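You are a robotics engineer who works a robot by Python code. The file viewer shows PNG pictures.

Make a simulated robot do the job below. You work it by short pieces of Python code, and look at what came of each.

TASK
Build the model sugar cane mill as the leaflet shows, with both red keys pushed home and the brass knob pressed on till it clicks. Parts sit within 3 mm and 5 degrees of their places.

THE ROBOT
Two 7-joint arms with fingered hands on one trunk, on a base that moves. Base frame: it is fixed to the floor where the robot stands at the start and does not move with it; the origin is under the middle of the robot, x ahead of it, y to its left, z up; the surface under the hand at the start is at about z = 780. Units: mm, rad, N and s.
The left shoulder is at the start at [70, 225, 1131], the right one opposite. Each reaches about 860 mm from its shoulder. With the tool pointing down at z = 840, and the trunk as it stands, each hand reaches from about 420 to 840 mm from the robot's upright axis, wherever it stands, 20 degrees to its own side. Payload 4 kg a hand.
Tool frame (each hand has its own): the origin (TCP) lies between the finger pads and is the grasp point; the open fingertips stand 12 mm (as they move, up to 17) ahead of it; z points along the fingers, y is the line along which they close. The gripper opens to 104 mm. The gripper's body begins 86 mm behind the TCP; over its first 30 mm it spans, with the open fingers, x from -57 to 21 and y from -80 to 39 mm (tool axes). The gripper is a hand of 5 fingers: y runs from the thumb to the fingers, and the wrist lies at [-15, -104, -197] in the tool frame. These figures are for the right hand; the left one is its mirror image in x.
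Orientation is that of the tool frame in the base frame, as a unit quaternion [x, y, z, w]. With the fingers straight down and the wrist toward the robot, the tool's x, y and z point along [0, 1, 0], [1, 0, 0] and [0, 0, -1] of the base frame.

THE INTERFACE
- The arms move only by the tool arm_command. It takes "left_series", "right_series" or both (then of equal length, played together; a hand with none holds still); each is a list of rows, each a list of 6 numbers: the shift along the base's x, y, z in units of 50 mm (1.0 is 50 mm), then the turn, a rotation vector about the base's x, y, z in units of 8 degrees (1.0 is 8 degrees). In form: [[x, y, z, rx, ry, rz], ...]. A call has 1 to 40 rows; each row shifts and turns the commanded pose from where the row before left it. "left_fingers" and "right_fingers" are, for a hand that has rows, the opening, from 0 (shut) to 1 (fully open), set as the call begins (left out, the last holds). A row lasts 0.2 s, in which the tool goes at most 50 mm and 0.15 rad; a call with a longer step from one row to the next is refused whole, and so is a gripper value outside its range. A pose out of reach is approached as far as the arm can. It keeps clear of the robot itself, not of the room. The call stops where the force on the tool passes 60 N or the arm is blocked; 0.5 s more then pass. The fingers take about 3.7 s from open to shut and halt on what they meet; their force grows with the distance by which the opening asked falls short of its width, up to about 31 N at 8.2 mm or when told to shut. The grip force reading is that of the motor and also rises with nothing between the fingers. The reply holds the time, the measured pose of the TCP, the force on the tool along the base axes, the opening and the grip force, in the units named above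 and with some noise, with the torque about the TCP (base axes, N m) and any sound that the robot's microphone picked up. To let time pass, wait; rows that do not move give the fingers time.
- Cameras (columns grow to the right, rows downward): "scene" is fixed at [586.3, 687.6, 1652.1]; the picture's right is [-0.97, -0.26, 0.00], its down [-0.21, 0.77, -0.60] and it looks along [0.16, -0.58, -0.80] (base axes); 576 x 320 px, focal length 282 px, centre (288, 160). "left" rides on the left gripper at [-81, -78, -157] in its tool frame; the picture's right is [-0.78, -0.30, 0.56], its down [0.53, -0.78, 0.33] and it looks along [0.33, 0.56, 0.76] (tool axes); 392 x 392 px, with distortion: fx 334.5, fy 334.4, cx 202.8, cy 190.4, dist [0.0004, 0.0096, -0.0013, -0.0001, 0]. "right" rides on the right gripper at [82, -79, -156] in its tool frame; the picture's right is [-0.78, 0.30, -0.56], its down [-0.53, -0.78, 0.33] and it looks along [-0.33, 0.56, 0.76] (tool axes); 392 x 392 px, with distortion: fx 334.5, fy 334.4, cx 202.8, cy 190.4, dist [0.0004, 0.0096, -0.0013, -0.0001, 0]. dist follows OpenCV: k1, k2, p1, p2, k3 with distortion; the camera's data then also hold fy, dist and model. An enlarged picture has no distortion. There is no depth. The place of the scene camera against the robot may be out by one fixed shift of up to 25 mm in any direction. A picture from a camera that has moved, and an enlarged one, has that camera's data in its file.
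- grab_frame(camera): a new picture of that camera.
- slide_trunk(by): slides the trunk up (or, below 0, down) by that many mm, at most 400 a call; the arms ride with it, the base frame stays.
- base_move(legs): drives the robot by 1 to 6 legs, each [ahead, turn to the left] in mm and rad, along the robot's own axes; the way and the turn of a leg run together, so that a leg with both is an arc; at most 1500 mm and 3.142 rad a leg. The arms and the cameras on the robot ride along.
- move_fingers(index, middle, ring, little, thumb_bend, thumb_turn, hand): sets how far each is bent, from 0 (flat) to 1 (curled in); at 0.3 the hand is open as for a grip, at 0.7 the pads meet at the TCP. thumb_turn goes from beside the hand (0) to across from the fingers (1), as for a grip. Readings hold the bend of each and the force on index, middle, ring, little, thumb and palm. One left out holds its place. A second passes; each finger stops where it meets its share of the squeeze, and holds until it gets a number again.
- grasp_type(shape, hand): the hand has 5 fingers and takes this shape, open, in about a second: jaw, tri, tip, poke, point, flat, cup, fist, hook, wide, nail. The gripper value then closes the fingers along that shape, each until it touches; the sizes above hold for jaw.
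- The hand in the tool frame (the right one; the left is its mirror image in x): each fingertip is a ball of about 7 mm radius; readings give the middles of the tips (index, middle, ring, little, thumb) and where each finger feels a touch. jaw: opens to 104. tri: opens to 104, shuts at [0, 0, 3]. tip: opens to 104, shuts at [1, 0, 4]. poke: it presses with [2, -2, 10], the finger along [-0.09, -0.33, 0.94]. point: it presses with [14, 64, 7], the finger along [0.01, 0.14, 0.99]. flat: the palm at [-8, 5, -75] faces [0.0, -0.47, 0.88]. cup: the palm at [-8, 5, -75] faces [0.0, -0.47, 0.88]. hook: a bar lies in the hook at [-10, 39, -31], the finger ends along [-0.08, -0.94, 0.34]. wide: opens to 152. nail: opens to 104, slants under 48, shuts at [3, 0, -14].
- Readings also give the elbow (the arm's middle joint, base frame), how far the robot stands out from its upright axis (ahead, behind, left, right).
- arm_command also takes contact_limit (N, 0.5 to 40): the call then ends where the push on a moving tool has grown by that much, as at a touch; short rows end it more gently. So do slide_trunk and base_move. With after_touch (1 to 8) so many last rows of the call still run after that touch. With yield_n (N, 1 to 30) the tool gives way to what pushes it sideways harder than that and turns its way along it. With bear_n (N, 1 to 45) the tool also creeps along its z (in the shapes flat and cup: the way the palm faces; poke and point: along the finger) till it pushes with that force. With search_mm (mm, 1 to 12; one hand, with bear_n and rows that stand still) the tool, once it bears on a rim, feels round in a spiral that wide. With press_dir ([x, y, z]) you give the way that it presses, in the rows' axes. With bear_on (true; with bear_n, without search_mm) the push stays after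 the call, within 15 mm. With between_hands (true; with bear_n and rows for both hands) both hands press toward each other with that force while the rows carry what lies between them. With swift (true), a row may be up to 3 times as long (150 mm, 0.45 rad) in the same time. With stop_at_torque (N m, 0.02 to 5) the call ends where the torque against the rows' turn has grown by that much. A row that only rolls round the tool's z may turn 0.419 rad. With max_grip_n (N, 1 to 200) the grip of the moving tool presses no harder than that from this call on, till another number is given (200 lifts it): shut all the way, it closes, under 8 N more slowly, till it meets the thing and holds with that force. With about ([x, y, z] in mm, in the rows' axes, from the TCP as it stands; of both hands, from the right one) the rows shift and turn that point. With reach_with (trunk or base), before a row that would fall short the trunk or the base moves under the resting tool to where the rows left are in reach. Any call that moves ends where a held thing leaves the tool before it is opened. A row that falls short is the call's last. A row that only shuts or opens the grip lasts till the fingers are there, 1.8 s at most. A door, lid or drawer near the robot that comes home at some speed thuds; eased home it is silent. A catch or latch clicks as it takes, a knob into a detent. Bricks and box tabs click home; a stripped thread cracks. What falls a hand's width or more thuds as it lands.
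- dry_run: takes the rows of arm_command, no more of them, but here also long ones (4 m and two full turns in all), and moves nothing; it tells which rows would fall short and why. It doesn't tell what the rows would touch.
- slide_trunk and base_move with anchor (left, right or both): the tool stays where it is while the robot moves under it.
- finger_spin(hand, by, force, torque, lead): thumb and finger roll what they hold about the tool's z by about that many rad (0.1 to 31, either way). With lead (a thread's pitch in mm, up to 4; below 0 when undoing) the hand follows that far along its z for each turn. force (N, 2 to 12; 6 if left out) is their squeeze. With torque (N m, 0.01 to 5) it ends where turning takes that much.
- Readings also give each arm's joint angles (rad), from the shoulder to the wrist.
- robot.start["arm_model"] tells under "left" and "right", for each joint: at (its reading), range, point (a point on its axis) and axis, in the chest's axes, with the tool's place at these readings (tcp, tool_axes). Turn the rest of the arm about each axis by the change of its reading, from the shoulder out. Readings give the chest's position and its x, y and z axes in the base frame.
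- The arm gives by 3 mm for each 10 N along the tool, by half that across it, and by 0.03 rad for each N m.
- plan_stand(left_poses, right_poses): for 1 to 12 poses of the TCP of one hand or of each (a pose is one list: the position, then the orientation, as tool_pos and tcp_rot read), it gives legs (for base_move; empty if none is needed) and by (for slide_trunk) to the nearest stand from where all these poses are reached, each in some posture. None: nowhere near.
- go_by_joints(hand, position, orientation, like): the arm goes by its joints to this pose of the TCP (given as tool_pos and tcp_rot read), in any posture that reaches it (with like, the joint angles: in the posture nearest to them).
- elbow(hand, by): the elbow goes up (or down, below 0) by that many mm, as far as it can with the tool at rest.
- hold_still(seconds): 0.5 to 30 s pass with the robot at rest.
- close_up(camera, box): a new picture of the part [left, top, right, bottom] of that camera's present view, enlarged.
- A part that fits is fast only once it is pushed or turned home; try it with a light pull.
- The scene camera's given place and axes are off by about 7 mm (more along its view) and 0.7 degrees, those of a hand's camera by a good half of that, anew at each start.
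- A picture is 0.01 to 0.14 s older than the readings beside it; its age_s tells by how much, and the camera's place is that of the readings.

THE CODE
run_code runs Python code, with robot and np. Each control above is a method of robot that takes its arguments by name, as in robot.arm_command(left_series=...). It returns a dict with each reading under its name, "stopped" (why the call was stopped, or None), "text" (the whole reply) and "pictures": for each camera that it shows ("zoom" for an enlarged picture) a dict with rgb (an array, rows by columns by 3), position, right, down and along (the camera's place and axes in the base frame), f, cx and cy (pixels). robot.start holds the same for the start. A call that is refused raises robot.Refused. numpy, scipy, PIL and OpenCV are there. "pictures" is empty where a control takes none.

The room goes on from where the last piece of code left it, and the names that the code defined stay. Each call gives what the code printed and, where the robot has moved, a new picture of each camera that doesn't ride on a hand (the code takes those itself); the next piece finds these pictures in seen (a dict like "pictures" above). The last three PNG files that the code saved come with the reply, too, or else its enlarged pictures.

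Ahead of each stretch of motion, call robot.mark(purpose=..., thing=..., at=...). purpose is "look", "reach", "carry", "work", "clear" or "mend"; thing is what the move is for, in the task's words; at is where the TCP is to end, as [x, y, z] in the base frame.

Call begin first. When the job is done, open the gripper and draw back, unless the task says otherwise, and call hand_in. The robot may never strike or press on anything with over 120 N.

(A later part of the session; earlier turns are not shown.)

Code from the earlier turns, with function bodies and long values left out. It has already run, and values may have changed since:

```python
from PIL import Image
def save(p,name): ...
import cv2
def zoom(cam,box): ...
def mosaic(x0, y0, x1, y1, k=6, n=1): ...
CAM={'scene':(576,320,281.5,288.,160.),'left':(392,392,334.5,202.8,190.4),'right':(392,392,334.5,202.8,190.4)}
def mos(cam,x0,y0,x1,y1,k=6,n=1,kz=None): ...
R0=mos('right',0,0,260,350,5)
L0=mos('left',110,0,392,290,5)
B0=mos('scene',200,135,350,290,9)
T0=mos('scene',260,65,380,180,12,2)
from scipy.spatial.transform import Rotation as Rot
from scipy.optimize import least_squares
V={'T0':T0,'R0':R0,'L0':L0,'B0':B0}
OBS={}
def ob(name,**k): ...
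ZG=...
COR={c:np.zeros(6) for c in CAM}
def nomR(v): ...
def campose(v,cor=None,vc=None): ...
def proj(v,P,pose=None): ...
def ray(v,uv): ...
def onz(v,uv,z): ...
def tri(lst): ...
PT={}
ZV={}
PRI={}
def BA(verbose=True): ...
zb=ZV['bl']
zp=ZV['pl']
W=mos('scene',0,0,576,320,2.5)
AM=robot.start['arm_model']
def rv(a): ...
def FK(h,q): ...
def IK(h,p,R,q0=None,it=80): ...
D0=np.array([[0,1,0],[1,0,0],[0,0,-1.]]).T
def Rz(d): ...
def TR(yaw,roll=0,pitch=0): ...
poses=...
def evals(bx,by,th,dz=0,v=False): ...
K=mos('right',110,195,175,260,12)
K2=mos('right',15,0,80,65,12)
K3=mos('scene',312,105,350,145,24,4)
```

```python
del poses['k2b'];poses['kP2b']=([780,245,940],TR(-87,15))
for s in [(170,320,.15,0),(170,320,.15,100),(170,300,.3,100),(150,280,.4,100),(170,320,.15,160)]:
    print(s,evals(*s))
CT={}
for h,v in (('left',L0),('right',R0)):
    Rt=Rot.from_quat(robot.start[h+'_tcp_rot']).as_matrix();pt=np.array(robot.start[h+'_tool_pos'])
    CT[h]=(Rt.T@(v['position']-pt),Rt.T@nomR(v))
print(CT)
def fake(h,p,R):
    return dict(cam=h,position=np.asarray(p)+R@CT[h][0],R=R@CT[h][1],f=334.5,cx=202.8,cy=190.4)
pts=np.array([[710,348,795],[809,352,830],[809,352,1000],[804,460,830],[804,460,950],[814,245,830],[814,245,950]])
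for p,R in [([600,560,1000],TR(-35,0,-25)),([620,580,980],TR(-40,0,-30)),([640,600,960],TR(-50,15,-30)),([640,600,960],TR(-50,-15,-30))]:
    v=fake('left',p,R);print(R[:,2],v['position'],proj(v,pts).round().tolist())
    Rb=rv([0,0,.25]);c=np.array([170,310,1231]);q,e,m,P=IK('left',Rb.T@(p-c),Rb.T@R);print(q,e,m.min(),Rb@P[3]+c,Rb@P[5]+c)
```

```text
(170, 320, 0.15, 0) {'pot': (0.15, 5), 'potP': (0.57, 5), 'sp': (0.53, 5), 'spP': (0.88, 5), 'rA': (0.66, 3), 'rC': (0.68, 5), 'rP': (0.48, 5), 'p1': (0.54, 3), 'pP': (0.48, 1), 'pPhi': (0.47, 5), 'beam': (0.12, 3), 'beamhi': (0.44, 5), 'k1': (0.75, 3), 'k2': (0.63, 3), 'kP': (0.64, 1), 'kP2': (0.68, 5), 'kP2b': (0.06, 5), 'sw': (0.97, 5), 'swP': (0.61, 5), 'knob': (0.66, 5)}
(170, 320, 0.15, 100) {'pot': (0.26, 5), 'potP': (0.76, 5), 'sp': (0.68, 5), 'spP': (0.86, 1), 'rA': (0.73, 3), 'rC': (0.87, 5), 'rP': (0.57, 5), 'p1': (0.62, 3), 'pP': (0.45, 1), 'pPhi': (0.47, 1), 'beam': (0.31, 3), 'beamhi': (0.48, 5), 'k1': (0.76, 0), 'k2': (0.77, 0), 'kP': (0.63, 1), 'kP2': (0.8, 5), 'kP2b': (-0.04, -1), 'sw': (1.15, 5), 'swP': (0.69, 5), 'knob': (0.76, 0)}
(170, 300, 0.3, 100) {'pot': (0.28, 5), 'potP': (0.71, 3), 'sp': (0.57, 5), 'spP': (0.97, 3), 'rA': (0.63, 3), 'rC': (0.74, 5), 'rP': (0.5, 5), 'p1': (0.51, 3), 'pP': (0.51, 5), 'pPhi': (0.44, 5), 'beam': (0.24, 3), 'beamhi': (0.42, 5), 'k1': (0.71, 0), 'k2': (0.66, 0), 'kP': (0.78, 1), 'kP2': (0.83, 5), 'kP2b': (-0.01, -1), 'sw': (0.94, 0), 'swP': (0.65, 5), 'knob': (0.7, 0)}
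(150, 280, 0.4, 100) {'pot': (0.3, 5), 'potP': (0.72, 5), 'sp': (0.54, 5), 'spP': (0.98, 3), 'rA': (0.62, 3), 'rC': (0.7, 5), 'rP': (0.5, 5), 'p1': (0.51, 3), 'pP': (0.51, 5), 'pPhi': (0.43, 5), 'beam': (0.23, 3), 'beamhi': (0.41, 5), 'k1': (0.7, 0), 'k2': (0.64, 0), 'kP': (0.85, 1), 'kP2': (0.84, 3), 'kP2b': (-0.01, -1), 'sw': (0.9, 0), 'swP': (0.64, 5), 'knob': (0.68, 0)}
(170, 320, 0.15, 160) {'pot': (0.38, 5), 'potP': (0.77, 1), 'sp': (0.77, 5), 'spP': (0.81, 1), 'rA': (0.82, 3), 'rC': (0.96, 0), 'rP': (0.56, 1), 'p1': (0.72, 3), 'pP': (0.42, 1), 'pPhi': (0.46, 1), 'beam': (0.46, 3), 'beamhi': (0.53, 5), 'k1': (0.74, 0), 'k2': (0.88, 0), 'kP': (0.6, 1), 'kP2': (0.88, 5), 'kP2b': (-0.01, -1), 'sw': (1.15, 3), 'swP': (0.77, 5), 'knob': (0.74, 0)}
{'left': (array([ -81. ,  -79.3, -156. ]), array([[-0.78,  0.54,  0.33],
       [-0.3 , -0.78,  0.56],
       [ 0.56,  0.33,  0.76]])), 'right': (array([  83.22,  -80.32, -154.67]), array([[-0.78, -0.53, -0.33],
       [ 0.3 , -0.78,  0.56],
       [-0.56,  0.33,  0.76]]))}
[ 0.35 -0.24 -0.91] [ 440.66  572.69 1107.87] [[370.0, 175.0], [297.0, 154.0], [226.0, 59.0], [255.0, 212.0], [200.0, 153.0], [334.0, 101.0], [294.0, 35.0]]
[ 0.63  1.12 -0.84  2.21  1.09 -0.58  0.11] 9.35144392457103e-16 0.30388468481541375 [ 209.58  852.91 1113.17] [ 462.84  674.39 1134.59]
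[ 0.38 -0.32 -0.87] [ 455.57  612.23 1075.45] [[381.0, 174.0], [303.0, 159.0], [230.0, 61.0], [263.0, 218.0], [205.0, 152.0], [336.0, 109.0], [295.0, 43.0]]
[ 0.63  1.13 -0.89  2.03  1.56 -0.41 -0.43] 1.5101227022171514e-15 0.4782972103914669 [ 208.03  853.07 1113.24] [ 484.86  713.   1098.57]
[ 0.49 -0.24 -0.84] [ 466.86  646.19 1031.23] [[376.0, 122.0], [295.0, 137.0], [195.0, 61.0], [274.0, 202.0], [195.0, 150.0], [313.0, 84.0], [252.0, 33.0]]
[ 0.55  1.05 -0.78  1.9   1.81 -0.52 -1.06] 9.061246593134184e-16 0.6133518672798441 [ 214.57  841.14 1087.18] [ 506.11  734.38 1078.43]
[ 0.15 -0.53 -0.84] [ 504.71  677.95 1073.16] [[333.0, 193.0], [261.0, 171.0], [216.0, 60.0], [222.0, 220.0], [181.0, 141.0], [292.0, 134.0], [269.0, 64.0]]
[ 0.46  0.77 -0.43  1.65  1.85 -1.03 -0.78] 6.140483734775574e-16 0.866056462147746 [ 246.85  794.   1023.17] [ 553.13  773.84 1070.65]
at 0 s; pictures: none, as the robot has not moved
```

```python
ST=dict(robot.start)
def cur(h,r=None):
    r=r or ST
    return np.array(r[h+'_tool_pos'],float),Rot.from_quat(r[h+'_tcp_rot']).as_matrix()
def lg(R): return Rot.from_matrix(R).as_rotvec()
def row(p0,R0_,p1,R1): return [float(x) for x in np.r_[(np.asarray(p1)-p0)/50,np.degrees(lg(R1@R0_.T))/8]]
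def dry(h,wps,start=None):
    p,R=start or cur(h);rows=[]
    for p1,R1 in wps:
        n=max(1,int(max(np.linalg.norm(np.asarray(p1)-p)/120,np.linalg.norm(lg(R1@R.T))/0.4)))
        rows+=[[x/n for x in row(p,R,p1,R1)]]*n;p,R=np.asarray(p1,float),R1
    return robot.dry_run(**{h+'_series':rows})['text'],len(rows)
for s in [(170,320,.15,0),(170,360,.15,0),(190,380,.1,0),(190,380,.1,80)]:
    Rb=rv([0,0,s[2]]);c=np.array([s[0],s[1],1131+s[3]])
    for roll in (-20,-10,0,15,30):
        q,e,m,P=IK('right',Rb.T@(np.array([785,245,940])-c),Rb.T@TR(-87,roll));print(s,roll,q,round(e,3),m.min().round(2),P[3])
    print(dry('right',[(Rb.T@(np.array(p)-c)+[0,0,1131],Rb.T@R) for p,R in [([653,-72,812],TR(33)),([653,-72,950],TR(33)),([770,245,940],TR(-87)),([800,245,940],TR(-87))]]))
    print(evals(*s))
```

```text
(170, 320, 0.15, 0) -20 [ 1.76  0.04 -2.13  0.74  1.78 -2.01  2.1 ] 0.004 0.0 [ 396.13 -221.98   52.8 ]
(170, 320, 0.15, 0) -10 [ 1.84  0.14 -2.12  1.01  1.76 -1.89  2.33] 0.0 0.12 [ 390.09 -252.54   77.14]
(170, 320, 0.15, 0) 0 [ 1.88  0.2  -2.11  1.22  1.68 -1.8   2.54] 0.0 0.21 [ 383.71 -274.85   90.96]
(170, 320, 0.15, 0) 15 [ 1.87  0.29 -2.03  1.47  1.45 -1.77  2.84] 0.0 0.16 [ 378.74 -303.65   87.55]
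(170, 320, 0.15, 0) 30 [ 0.66 -0.29 -0.26  1.66 -0.98 -2.    1.62] 0.0 0.01 [ 278.53 -126.19 -236.42]
('every row is in reach\nright fingertips at the last pose, as now bent (base frame): [[611.0, -226.0, 938.0], [594.0, -226.0, 937.0], [577.0, -224.0, 941.0], [562.0, -221.0, 960.0], [616.0, -109.0, 939.0]]', 9)
{'pot': (0.15, 5), 'potP': (0.57, 5), 'sp': (0.53, 5), 'spP': (0.88, 5), 'rA': (0.66, 3), 'rC': (0.68, 5), 'rP': (0.48, 5), 'p1': (0.54, 3), 'pP': (0.48, 1), 'pPhi': (0.47, 5), 'beam': (0.12, 3), 'beamhi': (0.44, 5), 'k1': (0.75, 3), 'k2': (0.63, 3), 'kP': (0.64, 1), 'kP2': (0.68, 5), 'kP2b': (0.06, 5), 'sw': (0.97, 5), 'swP': (0.61, 5), 'knob': (0.66, 5)}
(170, 360, 0.15, 0) -20 [ 1.8   0.16 -2.15  0.88  1.78 -1.97  2.11] 0.0 0.03 [ 392.07 -260.17   64.8 ]
(170, 360, 0.15, 0) -10 [ 1.87  0.24 -2.14  1.12  1.73 -1.86  2.33] 0.0 0.14 [ 383.09 -287.63   84.97]
(170, 360, 0.15, 0) 0 [ 1.9   0.31 -2.11  1.31  1.64 -1.79  2.53] 0.0 0.22 [ 374.94 -310.2    94.49]
(170, 360, 0.15, 0) 15 [ 1.88  0.41 -2.02  1.56  1.4  -1.77  2.82] 0.0 0.18 [ 367.64 -340.8    84.71]
(170, 360, 0.15, 0) 30 [ 0.63 -0.26 -0.19  1.75 -0.98 -1.96  1.53] 0.0 0.05 [ 273.45 -137.93 -245.3 ]
('every row is in reach\nright fingertips at the last pose, as now bent (base frame): [[605.0, -266.0, 938.0], [588.0, -265.0, 937.0], [571.0, -264.0, 941.0], [556.0, -260.0, 960.0], [610.0, -149.0, 939.0]]', 10)
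{'pot': (0.24, 5), 'potP': (0.57, 3), 'sp': (0.49, 5), 'spP': (0.86, 5), 'rA': (0.71, 5), 'rC': (0.71, 5), 'rP': (0.47, 5), 'p1': (0.59, 3), 'pP': (0.48, 5), 'pPhi': (0.45, 5), 'beam': (0.2, 3), 'beamhi': (0.45, 5), 'k1': (0.78, 5), 'k2': (0.74, 3), 'kP': (0.74, 1), 'kP2': (0.66, 5), 'kP2b': (0.08, 5), 'sw': (1.02, 5), 'swP': (0.6, 5), 'knob': (0.68, 5)}
(190, 380, 0.1, 0) -20 [ 1.84  0.17 -2.17  0.99  1.81 -1.94  2.15] 0.0 0.06 [ 389.23 -263.08   76.22]
(190, 380, 0.1, 0) -10 [ 1.9   0.24 -2.15  1.21  1.75 -1.84  2.35] 0.0 0.17 [ 380.44 -288.47   93.64]
(190, 380, 0.1, 0) 0 [ 1.93  0.31 -2.12  1.39  1.64 -1.77  2.55] 0.0 0.24 [ 372.66 -310.12  101.64]
(190, 380, 0.1, 0) 15 [ 1.9   0.41 -2.03  1.63  1.41 -1.76  2.84] 0.0 0.16 [ 366.15 -340.03   90.79]
(190, 380, 0.1, 0) 30 [ 0.59 -0.26 -0.22  1.81 -0.98 -1.97  1.49] 0.0 0.04 [ 263.57 -135.17 -252.2 ]
('every row is in reach\nright fingertips at the last pose, as now bent (base frame): [[596.0, -254.0, 938.0], [578.0, -254.0, 937.0], [562.0, -253.0, 941.0], [547.0, -250.0, 960.0], [595.0, -136.0, 939.0]]', 10)
{'pot': (0.26, 5), 'potP': (0.52, 3), 'sp': (0.49, 5), 'spP': (0.83, 3), 'rA': (0.74, 5), 'rC': (0.73, 5), 'rP': (0.47, 5), 'p1': (0.57, 3), 'pP': (0.47, 5), 'pPhi': (0.46, 5), 'beam': (0.22, 3), 'beamhi': (0.45, 5), 'k1': (0.81, 5), 'k2': (0.75, 3), 'kP': (0.75, 1), 'kP2': (0.65, 5), 'kP2b': (0.11, 5), 'sw': (0.99, 5), 'swP': (0.61, 5), 'knob': (0.69, 5)}
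(190, 380, 0.1, 80) -20 [ 1.66  0.17 -2.09  0.95  1.67 -1.89  2.19] 0.0 0.12 [ 397.6  -263.48   18.63]
(190, 380, 0.1, 80) -10 [ 1.7   0.25 -2.08  1.17  1.6  -1.8   2.41] 0.0 0.21 [ 391.94 -291.22   33.54]
(190, 380, 0.1, 80) 0 [ 1.71  0.33 -2.03  1.36  1.46 -1.75  2.61] 0.0 0.25 [ 385.9  -315.2    35.04]
(190, 380, 0.1, 80) 15 [ 1.01  0.37 -1.02  1.6   0.37 -2.01  2.39] 0.309 0.0 [ 339.48 -325.69 -162.42]
(190, 380, 0.1, 80) 30 [ 0.45 -0.18 -0.28  1.76 -0.87 -1.87  1.69] 0.0 0.14 [ 227.2  -159.81 -283.18]
('every row is in reach\nright fingertips at the last pose, as now bent (base frame): [[596.0, -254.0, 858.0], [578.0, -254.0, 857.0], [562.0, -253.0, 861.0], [547.0, -250.0, 880.0], [595.0, -136.0, 859.0]]', 10)
{'pot': (0.35, 5), 'potP': (0.64, 3), 'sp': (0.59, 5), 'spP': (0.95, 3), 'rA': (0.82, 3), 'rC': (0.88, 5), 'rP': (0.52, 5), 'p1': (0.63, 3), 'pP': (0.52, 5), 'pPhi': (0.47, 5), 'beam': (0.36, 3), 'beamhi': (0.47, 5), 'k1': (0.82, 0), 'k2': (0.81, 0), 'kP': (0.74, 1), 'kP2': (0.75, 5), 'kP2b': (-0.36, -1), 'sw': (1.15, 5), 'swP': (0.67, 5), 'knob': (0.82, 0)}
at 0 s; pictures: scene
```

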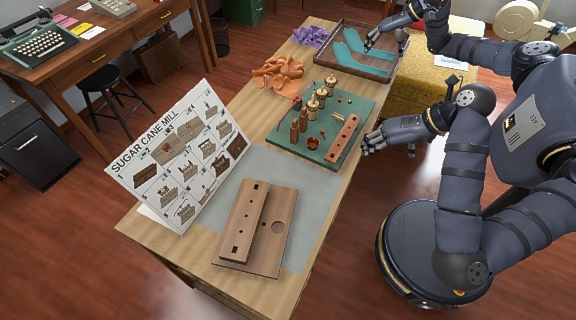

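```python
robot.mark(purpose='reach',thing='copper pot (stand between the parts tray and the mill base)',at=[716,164,1074])
r=robot.base_move(legs=[[0,1.10]]);ST.update(r)
print(r['text'])
l=robot.grab_frame(camera='left')['pictures']['left']; g=robot.grab_frame(camera='right');rr=g['pictures']['right'];print(g.keys())
Image.fromarray(np.hstack([l['rgb'],rr['rgb']])).resize((1176,588)).save('b.png')
```

```text
clock: 3.2
left_tool_pos: [51.8, 489.2, 1072.0]
left_tcp_rot: [0.235, 0.972, -0.001, 0.0]
left_contact_force: [-0.3, 0.7, 0.2]
left_torque: [-0.01, -0.01, -0.01]
left_grip_width: 103.7
left_grasp_force: 0.1
left_shape: jaw
left_bend: [0.3, 0.3, 0.3, 0.3, 0.3, 0.97]
left_finger forces: [0.0, 0.0, 0.0, 0.0, 0.1, 0.1]
left_fingertips: [[-5.7, 58.4, 3.2], [10.9, 59.2, 3.9], [27.6, 59.5, 0.0], [42.9, 57.3, -19.0], [-0.6, -59.6, 2.7]]
left_joint angles: [1.325, 0.754, -0.749, 2.234, 1.129, -2.012, 1.117]
left_elbow: [-246.5, 483.3, 1084.2]
right_tool_pos: [463.6, 327.2, 1073.8]
right_tcp_rot: [0.236, 0.972, 0.0, 0.001]
right_contact_force: [0.2, 0.3, -0.5]
right_torque: [0.01, -0.02, 0.01]
right_grip_width: 103.9
right_grasp_force: 0.0
right_shape: jaw
right_bend: [0.3, 0.3, 0.3, 0.3, 0.3, 0.97]
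right_finger forces: [0.0, 0.1, 0.0, 0.1, 0.0, 0.0]
right_fingertips: [[6.2, 57.8, 3.0], [-11.4, 58.3, 4.1], [-28.3, 58.9, -0.4], [-43.1, 57.5, -18.7], [-0.3, -58.9, 2.6]]
right_joint angles: [1.1, 0.787, -0.426, 2.072, 0.998, -2.009, 0.717]
right_elbow: [535.5, 52.0, 1036.3]
trunk travel left (down, up): [-626.0, 314.0]
robot x, y, heading: [1.9, 3.3, 1.089]
stands out: [579.0, 270.0, 518.0, 534.0]
chest position: [1.0, -0.2, 1130.8]
chest axes: [[0.4569, 0.8895, -0.0001], [-0.8895, 0.4569, 0.0004], [0.0004, -0.0001, 1.0]]
dict_keys(['stopped', 'text', 'taken', 'pictures'])
at 3 s; pictures: scene, b.png
```

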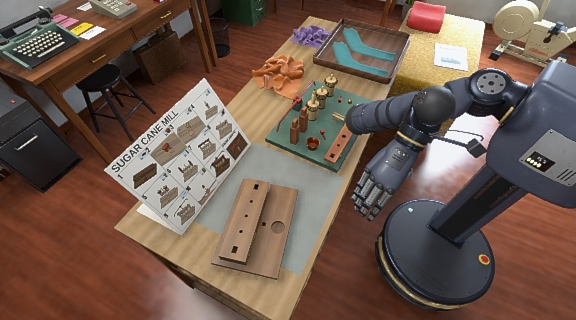

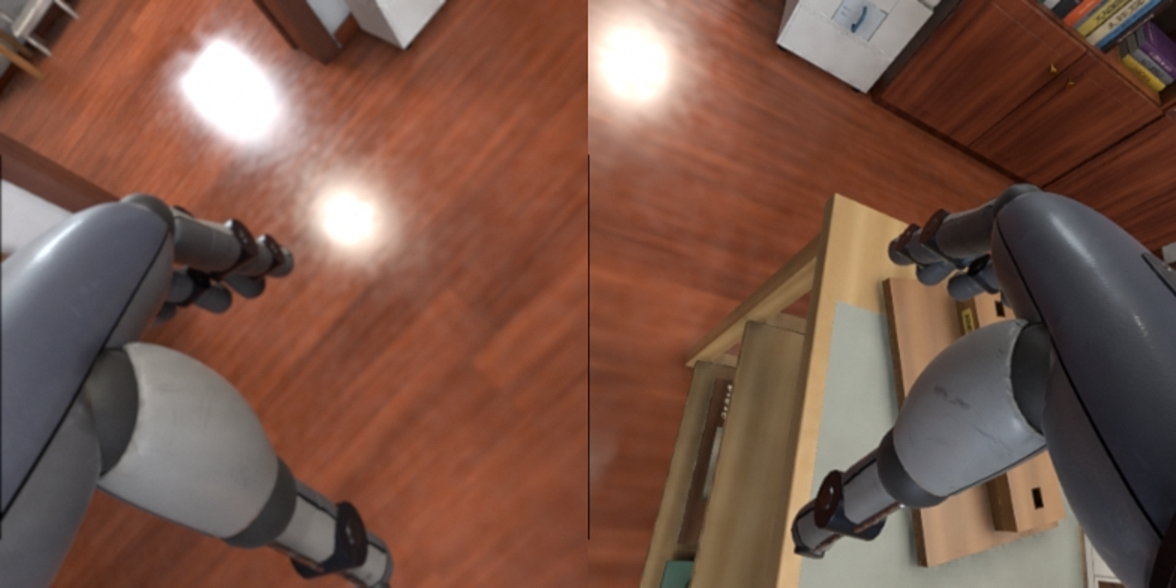

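```python
r=robot.base_move(legs=[[408,0],[0,-0.975]]);ST.update(r)
def brief(h='right',r=None):
    r=r or ST;p,R=cur(h,r)
    print('t',r['clock'],h,'p',p,'yaw',np.degrees(np.arctan2(R[1,1],R[0,1])).round(1),'z',R[:,2].round(3).tolist(),'F',r[h+'_contact_force'],'T',r[h+'_torque'],'w',r[h+'_grip_width'],'g',r[h+'_grasp_force'],'ff',r[h+'_finger forces'],'stop',r['stopped'])
    known=('clock','left_','right_','trunk','robot x','stands','chest')
    for ln in r['text'].split('\n'):
        if not ln.startswith(known) or (ln.startswith(h) and ln.split(':')[0] not in robot.start):print('   |',ln)
brief();brief('left');print(ST['robot x, y, heading'],ST['chest position'],ST['chest axes'])
R1=mos('right',0,0,300,392,4);save(R1,'a.png')
```

```text
t 8.3 right p [ 720.3  165.9 1075.4] yaw 7.0 z [0.0, 0.0, -1.0] F [0.0, 0.5, 0.0] T [0.0, -0.01, 0.0] w 103.9 g 0.1 ff [0.1, 0.0, 0.0, 0.0, 0.1, 0.1] stop None
t 8.3 left p [ 621.6  599.3 1071. ] yaw 7.1 z [-0.001, -0.001, -1.0] F [-0.1, 0.3, 0.2] T [-0.01, -0.03, 0.02] w 103.7 g 0.0 ff [0.0, 0.0, 0.0, 0.0, 0.0, 0.1] stop None
[187.8, 366.6, 0.121] [190.2, 365.3, 1129.9] [[0.9926, 0.1212, -0.0002], [-0.1212, 0.9926, -0.0006], [0.0001, 0.0006, 1.0]]
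at 8 s; pictures: scene, a.png
```

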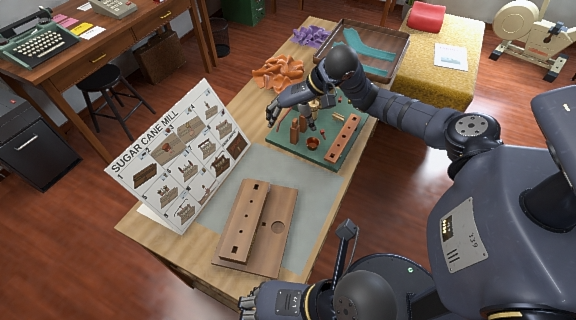

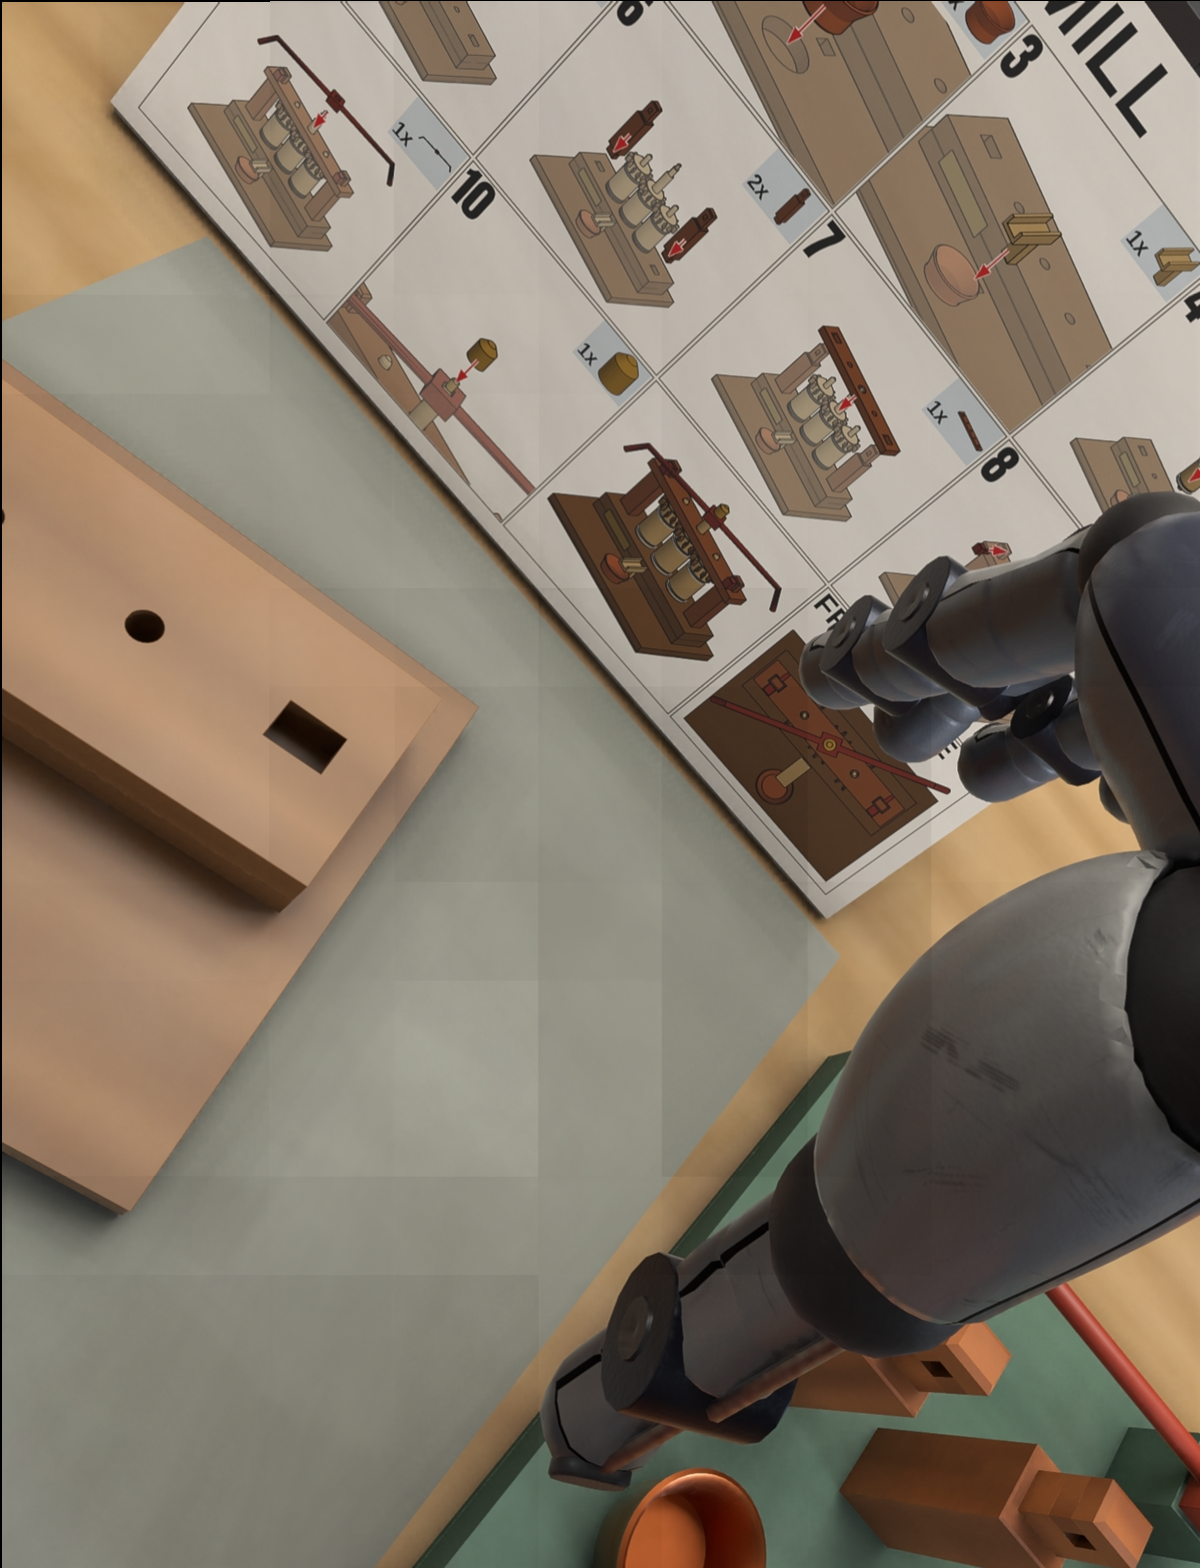

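```python
for i in range(4):
    z=zoom('right',[0,0,65,65]);print(z['position'],z['along'].round(4).tolist())
V['R1']=R1
for n,uv in {'h1':(145,626),'m1++':(291,700),'m1+-':(347,738),'m1--':(322,773),'m1-+':(263,735),'bl--':(306,886),'bl+-':(441,696),'pl+-':(479,707),'pl--':(129,1211),'mat+-':(839,957),'tray++':(829,1055),'p2b-+':(840,1493),'p2s-+':(1001,1517)}.items():
    print(n,(proj(R1,PT[n])-uv).round(1));ob(n,R1=uv)
BA()
robot.mark(purpose='reach',thing='copper pot',at=[675,2,825])
r=robot.grasp_type(shape='tri',hand='right');ST.update(r);brief();print(ST['right_fingertips'],ST['right_bend'])
save(mos('right',0,0,392,392,2.5),'a.png');save(mos('scene',255,60,351,140,9),'b.png')
```

```text
[ 631.4  237.6 1231.2] [0.5918, -0.2624, -0.7622]
[ 631.4  237.6 1231.2] [0.5918, -0.2624, -0.7622]
[ 631.4  237.6 1231.2] [0.5918, -0.2624, -0.7622]
[ 631.4  237.6 1231.2] [0.5918, -0.2624, -0.7622]
h1 [0.4 1.1]
m1++ [-1.2  2.5]
m1+- [-1.2  3.5]
m1-- [-1.6  1.3]
m1-+ [0.  1.1]
bl-- [0.  1.4]
bl+- [-0.1  4.3]
pl+- [-1.7  1.2]
pl-- [ 0.3 -0.9]
mat+- [-1.1  1.6]
tray++ [25.2 -3.2]
p2b-+ [-7.  -1.2]
p2s-+ [-9.2  3.6]
T0 rms 1.03 [('rC', array([1.4, 3.8]))] 
R0 rms 0.8 [] [ 0.13 -0.05 -0.13 -0.63 -0.45 -0.73]
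L0 rms 0.71 [('tray++', array([0.3, 2.9]))] [ 0.    0.    0.05 -0.16 -0.08  0.16]
B0 rms 0.56 [] 
R1 rms 5.31 [('tray++', array([26.7, -3.3]))] [-0.1   0.06  0.08  0.31  0.35  0.67]
scene [-4.09 12.6  15.64 -4.12  2.05 -5.64] sd [3.59 3.27 3.42 2.14 2.63 1.89]
left [ 0.03  0.07  6.36 -4.33 -2.14  4.37] sd [2.37 2.3  3.6  2.86 2.85 2.4 ]
right [  1.87   0.67  -6.29 -10.16  -2.49  -1.5 ] sd [2.5  2.33 3.55 2.56 3.27 2.04]
{'tray': 799.7, 'beam': 824.8, 'hub': 853.7, 'sh': 884.1, 'table': 778.4, 'pl': 796.2, 'bl': 830.6}
t 9.2 right p [ 720.5  165.9 1075.3] yaw 7.0 z [0.0, 0.0, -1.0] F [0.0, -0.9, -0.9] T [0.0, 0.02, -0.02] w 102.3 g 0.1 ff [0.0, 0.0, 0.1, 0.1, 0.0, 0.1] stop None
[[8.5, 58.2, 2.7], [-9.1, 59.5, 3.8], [-24.4, -8.4, -50.1], [-37.1, -8.8, -57.4], [-0.2, -60.6, 1.8]] [0.31, 0.3, 0.92, 0.93, 0.3, 0.97]
at 9 s; pictures: scene, a.png, b.png
```

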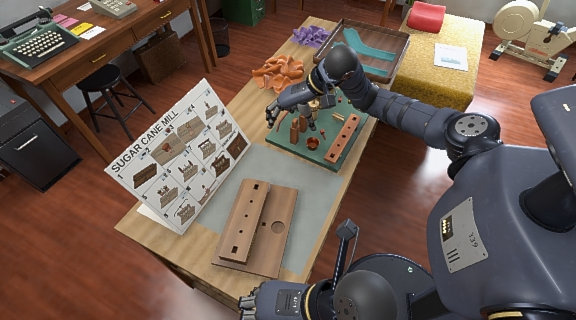

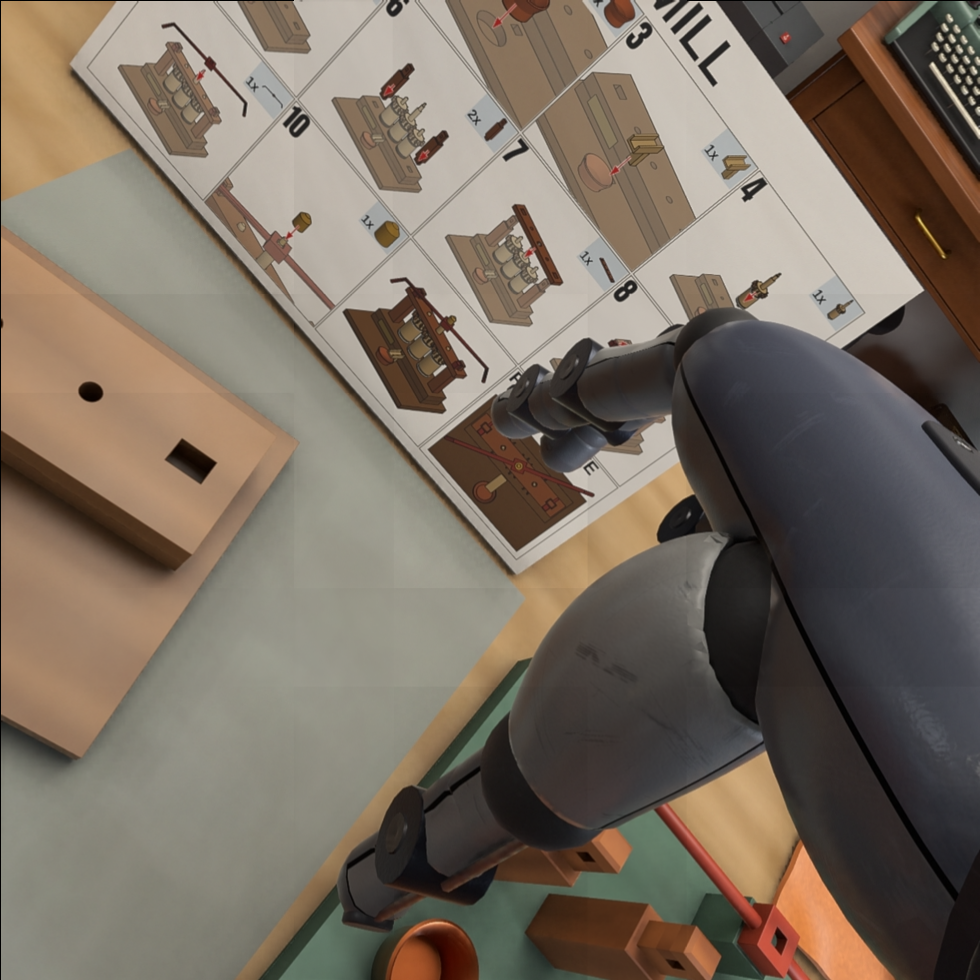

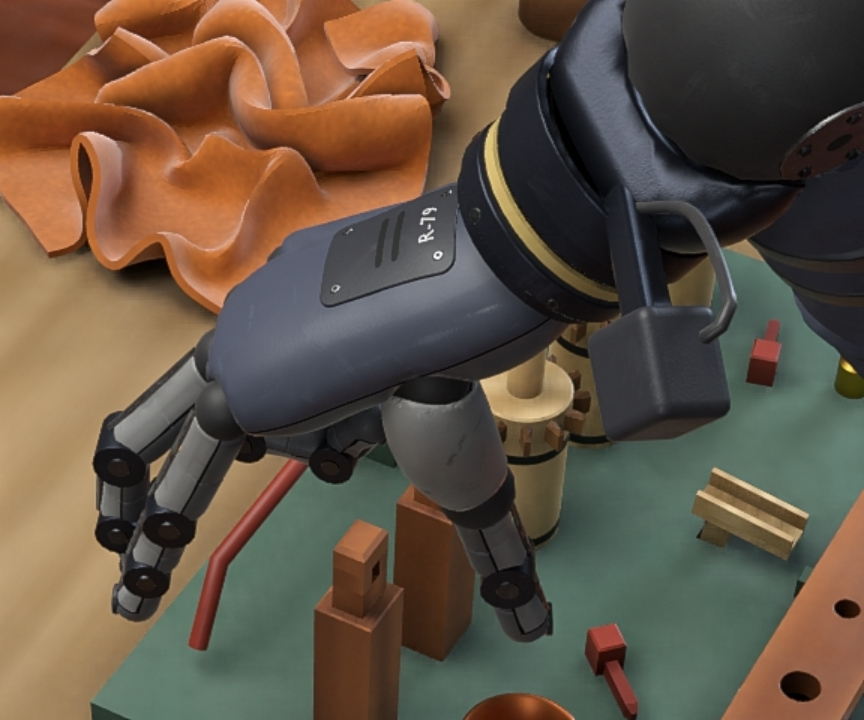

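```python
del OBS['tray++']['R1'];del OBS['rC'];del OBS['rB'];BA()
A_=mos('right',0,0,392,392,2.5);B_=mos('scene',255,60,351,140,9)
p,R=cur('right')
def onplane(v,uv,p0,n):
    o,d=ray(v,uv);return o+d*((p0-o)@n)/(d@n)
for n,a,b in [('PIP',(573,367),(170,531)),('DIP',(524,397),(147,583)),('tIP',(403,828),(508,593)),('itip',(516,413),(137,602)),('ttip',(372,893),(522,620))]:
    print(n,R.T@(tri([(A_,a),(B_,b)])-p))
for n,b,x in [('iMCP',(222,410),8),('mPIP',(119,468),-1),('ringPIP',(245,448),-20),('ringDIP',(331,467),-18),('tMCP',(482,498),0),('tCMC',(430,392),0)]:
    print(n,R.T@(onplane(B_,b,p+R[:,0]*x,R[:,0])-p))
from scipy.ndimage import map_coordinates,gaussian_filter
from scipy.optimize import minimize
def gradimg(v,s):
    k=('g',s)
    if k not in v:
        im=np.sqrt(v['rgb'].astype('float32'));im=cv2.GaussianBlur(im,(0,0),s)
        v[k]=(cv2.Sobel(im,cv2.CV_32F,1,0)/8,cv2.Sobel(im,cv2.CV_32F,0,1)/8)
    return v[k]
def edgescore(v,curves,s):
    gx,gy=gradimg(v,s);tot=[];pose=campose(v)
    for c in curves:
        u=proj(v,c,pose);t=np.gradient(u,axis=0);t/=np.linalg.norm(t,axis=1,keepdims=True)+1e-9
        m=(u-0.5).astype('float32')[None]
        a=cv2.remap(gx,m,None,cv2.INTER_LINEAR)[0];b=cv2.remap(gy,m,None,cv2.INTER_LINEAR)[0]
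        tot.append(np.sqrt(np.linalg.norm(a*t[:,1:2]-b*t[:,0:1],axis=1)+1e-3))
    return np.concatenate(tot).mean()
def circ(c,r,a0=0,a1=360,n=60):
    a=np.radians(np.linspace(a0,a1,n));return np.asarray(c,float)+np.stack([r*np.cos(a),r*np.sin(a),0*a],1)
def seg(a,b,n=20,m=0.08): return np.asarray(a,float)+np.linspace(m,1-m,n)[:,None]*(np.asarray(b,float)-np.asarray(a,float))
def rect(c,yaw,lx,ly):
    P=[np.asarray(c,float)+Rz(yaw)@np.array([sx*lx/2,sy*ly/2,0]) for sx,sy in((1,1),(-1,1),(-1,-1),(1,-1))]
    return [seg(P[i],P[(i+1)%4]) for i in range(4)]
def fit(model,x0,step,sig=(4,1.5)):
    x=np.array(x0,float);step=np.array(step,float)*np.ones(len(x))
    for j,s in enumerate(sig):
        f=lambda y:-sum(edgescore(v,c,s) for v,c in model(y))
        for rep in range(2):
            x=minimize(f,x,method='Nelder-Mead',options=dict(initial_simplex=np.vstack([x,x+np.diag(step)/(1+j)*(1-2*rep)]),xatol=.01,fatol=1e-5,maxfev=1500)).x
    return x
def draw(v,curves,name=None,pad=60,scale=None,crop=True):
    U=[proj(v,c) for c in curves];al=np.vstack(U);H,W=v['rgb'].shape[:2]
    x0,y0=np.maximum(al.min(0)-pad,0).astype(int) if crop else (0,0);x1,y1=np.minimum(al.max(0)+pad,[W,H]).astype(int) if crop else (W,H)
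    sc=scale or 600/max(x1-x0,y1-y0)
    im=cv2.resize(v['rgb'][y0:y1,x0:x1],None,fx=sc,fy=sc,interpolation=cv2.INTER_CUBIC)
    for u in U:
        for q in u[::2]: cv2.circle(im,tuple((((q-[x0,y0])*sc-0.5)*16).astype(int).tolist()),14,(0,255,255),-1,cv2.LINE_AA,4)
    if name:Image.fromarray(im).save(name)
    return im
def side(ims,name):
    H=max(i.shape[0] for i in ims);Image.fromarray(np.hstack([np.pad(i,((0,H-i.shape[0]),(0,4),(0,0))) for i in ims])).save(name)
def show(m,name,**k): side([draw(v,c,**k) for v,c in m],name)
m=lambda x:[(v,[circ(x[:3],x[3])]) for v in (T0,L0)]
x=fit(m,[675.4,1.6,826,26],.7);print('pot',x);show(m(x),'a.png');POT=x
def basem(x,z):
    c=np.array([x[0],x[1],z]);Rr=Rz(x[2]);s=x[3]
    return [circ(c+Rr@[0,k*52*s,0],5.5*s,n=30) for k in(-1,0,1)]+rect(c+Rr@[0,108*s,0],x[2],15*s,21*s)+rect(c+Rr@[0,-108*s,0],x[2],15*s,21*s)+rect(c,x[2],80*s,270*s)
m=lambda x:[(B0,basem(x,ZV['bl']))]
x=fit(m,[809.5,352.6,2.7,.995],[.5,.5,.2,.002]);print('base',x);MB=x
m2=lambda y:[(B0,[circ([y[0],y[1],ZV['pl']],y[2])]+rect([y[3],y[4],ZV['pl']],MB[2],y[5],y[5]))]
y=fit(m2,[709.8,347.7,21.5,755.4,350,12.7],.5);print(y,Rz(-MB[2])[:2,:2]@(y[:2]-MB[:2]),Rz(-MB[2])[:2,:2]@(y[3:5]-MB[:2]));show(m(x)+m2(y),'b.png')
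```

```text
T0 rms 0.93 [] 
R0 rms 0.72 [] [ 0.06 -0.   -0.02 -0.4  -0.37 -0.39]
L0 rms 0.6 [] [-0.01  0.01  0.05 -0.12 -0.04  0.12]
B0 rms 0.53 [] 
R1 rms 0.61 [] [-0.02  0.02 -0.03  0.09  0.26  0.36]
scene [-3.2  12.62 14.69 -3.81  0.72 -5.78] sd [3.58 3.31 3.4  2.14 2.6  1.86]
left [-0.33  0.31  6.84 -3.14 -1.04  3.22] sd [2.36 2.31 3.61 2.82 2.83 2.38]
right [ 2.23  0.89 -5.65 -9.49 -2.75 -0.61] sd [2.55 2.34 3.52 2.53 3.33 1.98]
{'tray': 799.8, 'beam': 825.0, 'hub': 853.8, 'sh': 884.2, 'table': 778.4, 'pl': 796.0, 'bl': 830.3}
PIP [ 19.84  44.62 -31.77]
DIP [16.45 53.02 -4.47]
tIP [  9.96 -54.66 -10.63]
itip [11.73 57.75  8.89]
ttip [  0.44 -61.81  11.26]
iMCP [  8.    30.39 -69.21]
mPIP [ -1.    63.43 -33.83]
ringPIP [-20.    28.83 -29.08]
ringDIP [-18.     2.45 -26.97]
tMCP [ -0.   -44.14 -38.31]
tCMC [ -0.   -27.18 -76.56]
pot [676.61   2.48 827.16  24.7 ]
base [811.72 354.33   2.63   1.  ]
[711.83 349.54  21.47 757.74 351.7   12.76] [-100.    -0.2] [-54.05  -0.16]
at 9 s; pictures: a.png, b.png
```

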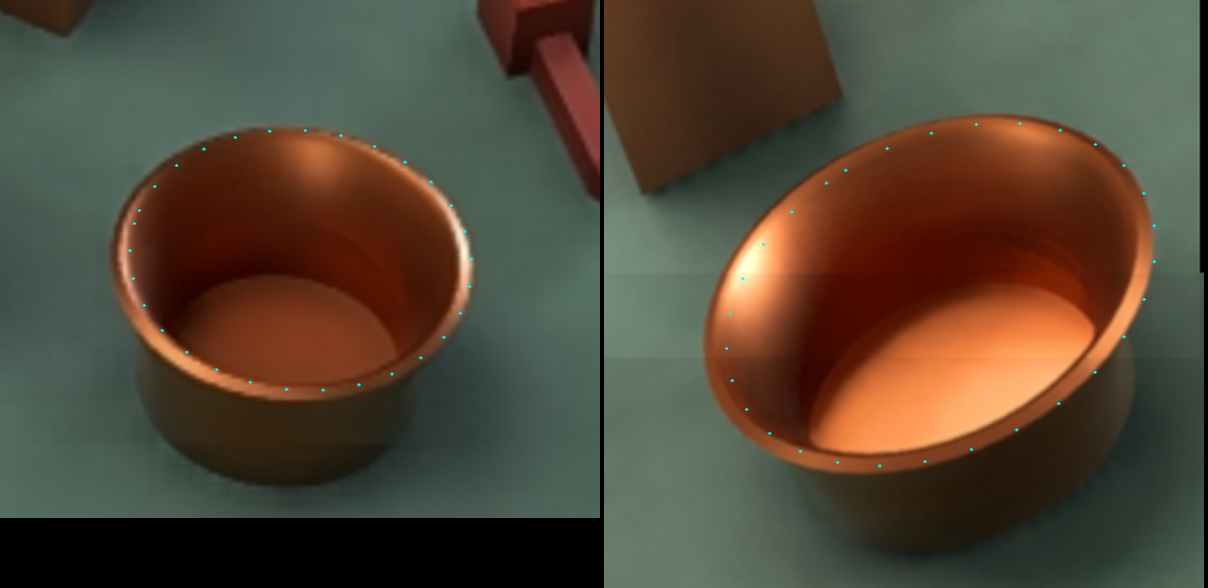

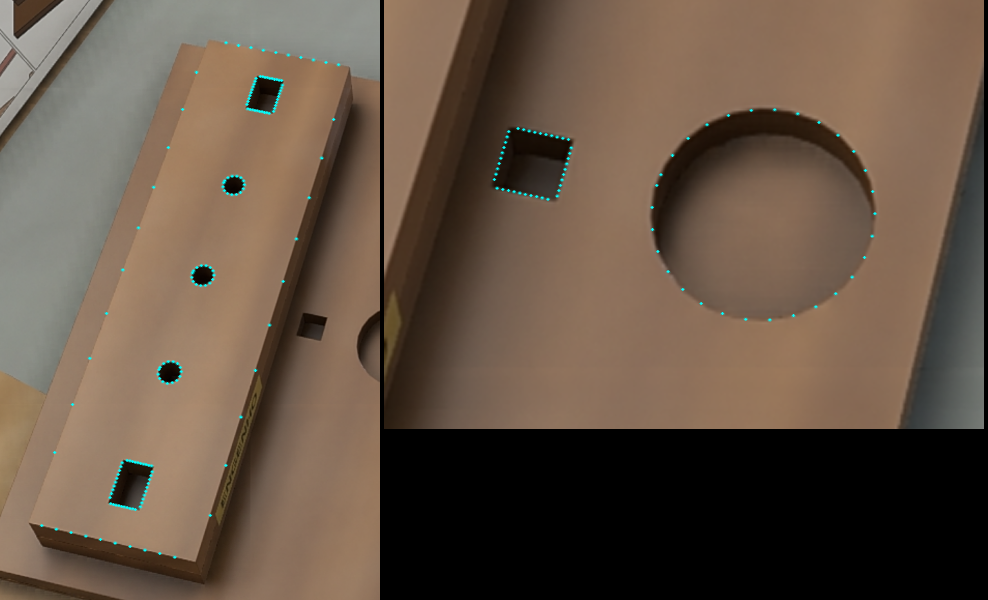

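```python
def handcaps(w):
    t=w/2+7;C=[]
    for x in(8.5,-9):
        pts=[(x,30,-69),(x,40+.38*(t-7),-31),(x,22+.72*(t-7),-8),(x,t,5)];C+=[(pts[i],pts[i+1],r) for i,r in enumerate((10,9.5,8))]
    pts=[(0,-27,-77),(0,-44+.45*(59-t),-38),(0,-55+.77*(59-t),-11),(0,-t,5)];C+=[(pts[i],pts[i+1],r) for i,r in enumerate((18,11,9))]
    for pts in([(-27,30,-72),(-26,29,-29),(-25,2,-27),(-24,-8,-50)],[(-45,25,-75),(-42,22,-42),(-39,0,-38),(-37,-9,-57)]):C+=[(pts[i],pts[i+1],9.5) for i in range(3)]
    for x in(9,-9,-27,-44):C.append(((x,25,-76),(x*.6-6,-45,-120),14))
    C.append(((-15,-55,-132),(-15,-104,-197),45));C.append(((88,-90,-170),(90,-94,-176),32))
    return [(np.array(a,float),np.array(b,float),r) for a,b,r in C]
def boxpts(c,yaw,lx,ly,z0,z1): return np.vstack([np.vstack([seg(s[0],s[-1],max(4,int(max(lx,ly)/5)),-0.095) for s in rect([c[0],c[1],z],yaw,lx,ly)]) for z in np.linspace(z0,z1,max(2,int((z1-z0)/5)))])
def cylpts(c,r,z0,z1): return np.vstack([circ([c[0],c[1],z],r,n=24) for z in np.linspace(z0,z1,max(2,int((z1-z0)/5)))])
def clear(p,R,w,obs):
    out={}
    for n,P in obs.items():
        Q=(P-p)@R;d=1e9
        for a,b,r in handcaps(w):
            t=np.clip((Q-a)@(b-a)/((b-a)@(b-a)),0,1);d=min(d,(np.linalg.norm(Q-a-t[:,None]*(b-a),axis=1)-r).min())
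        if d<25:out[n]=round(float(d),1)
    return out
TY=-14.1
def postpts(c,yaw,z): return np.vstack([boxpts(c,yaw,26,28,z,z+85),boxpts(c,yaw,14,20,z+85,z+115)])
def rollpts(c,z,tall): return np.vstack([cylpts(c,22,z,z+83),cylpts(c,30,z+66,z+80),cylpts(c,8 if tall else 5,z+83,z+(152 if tall else 106))])
P1=(PT['p1s--']+PT['p1s++'])/2;P2=P1+PT['p2s--']-PT['p1s--']
rB=tri([(T0,(752,257)),(R0,(753,624))]);rC=tri([(T0,(863,112)),(R0,(994,882))]);rA=PT['rA']
BEAM=np.mean([PT[k] for k in PT if k.startswith('bh')],0)
print(P1,P2,rA,rB,rC,BEAM)
OB={'p1':postpts(P1,TY,800),'p2':postpts(P2,TY,800),'rA':rollpts(rA,800,1),'rB':rollpts(rB,800,0),'rC':rollpts(rC,800,0),'beam':boxpts(BEAM,TY,44,264,812,825),'k2':boxpts([654,-73],33,14,14,800,816),'k1':boxpts([617,-280],-5,14,14,800,816),'knob':cylpts(PT['knob'],9,800,821)}
for yaw in(-80,-60,-35,30,45,60,75,90):
    print(yaw,[clear(np.array([677,2.5,826]),TR(yaw,ro),66,OB) for ro in(0,-10)])
for ro in (0,-8,-16):print('sp',clear(np.array([609,-164,824]),TR(76,ro),34,OB))
```

```text
[750.46  -3.69 884.14] [733.48 -71.32 884.15] [ 713.46 -149.66  950.8 ] [ 693.55 -227.23  904.71] [ 671.05 -313.58  904.92] [569.62 -59.44 824.99]
-80 [{'p2': 20.6, 'k2': 23.4}, {'p1': 20.7, 'p2': 15.9, 'k2': 23.5}]
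-60 [{'p1': 23.0, 'p2': 11.0}, {'p1': 14.0, 'p2': 10.7}]
-35 [{'p1': 1.7, 'p2': 11.8, 'beam': 20.6}, {'p1': -2.8, 'p2': 14.9, 'beam': 20.5}]
30 [{'p1': 6.4, 'p2': 22.0}, {'p1': 11.2}]
45 [{'p1': 0.7}, {'p1': 10.0}]
60 [{'p1': 1.9, 'k2': 22.6}, {'p1': 11.5, 'k2': 22.2}]
75 [{'p1': 6.5, 'p2': 22.2, 'k2': 20.6}, {'p1': 16.0, 'k2': 20.7}]
90 [{'p1': 12.3, 'p2': 12.3, 'k2': 24.6}, {'p1': 19.6}]
sp {'rA': 17.5, 'beam': 24.4}
sp {'beam': 23.1}
sp {'beam': 21.7}
at 9 s; pictures: none, as the robot has not moved
```

```python
from scipy.spatial.transform import Slerp
from scipy.ndimage import gaussian_filter1d
CMD={h:cur(h) for h in('left','right')}
def path(h,wps,v=42,w=0.125,rnd=15,n=None,v0=14,v1=8):
    p,R=CMD[h];Ps=[p];Rs=[R]
    for a,b in wps: Ps.append(np.asarray(a,float));Rs.append(Rs[-1] if b is None else b)
    d=[max(np.linalg.norm(Ps[i+1]-Ps[i]),np.linalg.norm(lg(Rs[i+1]@Rs[i].T))*v/w,1e-3) for i in range(len(wps))]
    s=np.r_[0,np.cumsum(d)];Lg=s[-1];N=600;ss=np.linspace(0,Lg,N)
    P=np.stack([np.interp(ss,s,np.array(Ps)[:,k]) for k in range(3)],1)
    Q=Slerp(s,Rot.from_matrix(Rs))(ss.clip(0,Lg)).as_quat()
    for i in range(1,N):
        if Q[i]@Q[i-1]<0:Q[i]*=-1
    X=np.hstack([P,Q])
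    if rnd and len(wps)>1:
        Xp=np.vstack([2*X[0]-X[:0:-1],X,2*X[-1]-X[-2::-1]]);X=gaussian_filter1d(Xp,rnd/Lg*N,axis=0)[N-1:2*N-1]
    acc=9.;vel=np.minimum(v,np.minimum(np.sqrt(min(v0,v)**2+2*acc*ss),np.sqrt(min(v1,v)**2+2*acc*(Lg-ss))))
    t=np.r_[0,np.cumsum(np.diff(ss)/vel[1:])];n=n or max(1,int(np.ceil(t[-1]-1e-6)))
    Y=np.stack([np.interp(np.linspace(0,t[-1],n+1),t,X[:,k]) for k in range(7)],1)
    M=Rot.from_quat(Y[:,3:]).as_matrix()
    return [row(Y[i,:3],M[i],Y[i+1,:3],M[i+1]) for i in range(n)],(Ps[-1],Rs[-1])
def go(wps,h='right',open_=None,other=None,hold=0,v=42,w=0.125,rnd=15,v0=14,v1=8,quiet=False,**kw):
    rows,end=path(h,wps,v,w,rnd,v0=v0,v1=v1);args={h+'_series':rows+[[0.]*6]*hold};o='left' if h=='right' else 'right'
    if other:
        ro,eo=path(o,other,n=len(rows));args[o+'_series']=ro+[[0.]*6]*hold
    if open_ is not None:args[h+'_fingers']=float(open_)/104
    r=robot.arm_command(**args,**kw);ST.update(r)
    CMD[h]=end
    if other:CMD[o]=eo
    p,R=cur(h)
    if not quiet:
        brief(h);print('   rows',len(rows),'err',p-end[0],np.degrees(lg(R@end[1].T)))
    if r['stopped'] or 'bear_n' in kw or 'yield_n' in kw:CMD[h]=(p,R)
    return r
wp=[([677,2.5,1010],TR(-62)),([677,2.5,885],None)]
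print(dry('right',[(a,TR(-62)) for a,b in wp]+[([677,2.5,822],TR(-62))]))
LOBS=(np.array([630,630,975.]),TR(-50,0,-30));print(dry('left',[LOBS]));print(proj(fake('left',*LOBS),pts).round().tolist())
r=go(wp,open_=68,other=[LOBS],rnd=25);brief('left');print(ST['right_fingertips'],ST['right_joint angles'],ST['right_elbow'])
R2=mos('right',0,0,300,392,4);save(R2,'a.png')
L1=mos('left',130,0,392,280,5);save(L1,'b.png')
```

```text
('every row is in reach\nright fingertips at the last pose, as now bent (base frame): [[711.0, -46.0, 818.0], [696.0, -55.0, 817.0], [650.0, -4.0, 872.0], [639.0, -8.0, 878.0], [648.0, 54.0, 819.0]]', 5)
('every row is in reach\nleft fingertips at the last pose, as now bent (base frame): [[659.0, 585.0, 1002.0], [673.0, 595.0, 1001.0], [686.0, 607.0, 1005.0], [689.0, 626.0, 1020.0], [599.0, 667.0, 944.0]]', 2)
[[365.0, 155.0], [290.0, 152.0], [221.0, 59.0], [261.0, 205.0], [206.0, 141.0], [313.0, 108.0], [273.0, 48.0]]
t 13.0 right p [676.9   1.1 884.1] yaw -61.8 z [0.002, 0.0, -1.0] F [0.2, 0.8, 0.6] T [-0.03, 0.01, 0.03] w 67.3 g 0.1 ff [0.0, 0.0, 0.1, 0.1, 0.0, 0.0] stop None
   | left joints allow a turn about the tool's z of: [2.967, -0.175]
   | right joints allow a turn about the tool's z of: [1.047, -4.712]
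   rows 16 err [-0.1 -1.4 -0.9] [ 0.03 -0.11  0.24]
t 13.0 left p [631.5 630.1 976.6] yaw -50.1 z [0.325, -0.384, -0.865] F [0.6, 0.8, -0.7] T [0.0, -0.03, 0.01] w 103.7 g 0.0 ff [0.0, 0.0, 0.1, 0.0, 0.0, 0.0] stop None
   | left joints allow a turn about the tool's z of: [2.967, -0.175]
   | right joints allow a turn about the tool's z of: [1.047, -4.712]
[[8.4, 40.9, 4.2], [-8.7, 40.7, 4.6], [-25.3, -6.6, -55.1], [-36.0, -8.0, -61.5], [0.3, -42.2, 3.4]] [1.264, 1.337, -1.403, 2.155, 0.852, -1.775, 1.979] [417.7, -151.0, 1108.9]
at 13 s; pictures: scene, a.png, b.png
```

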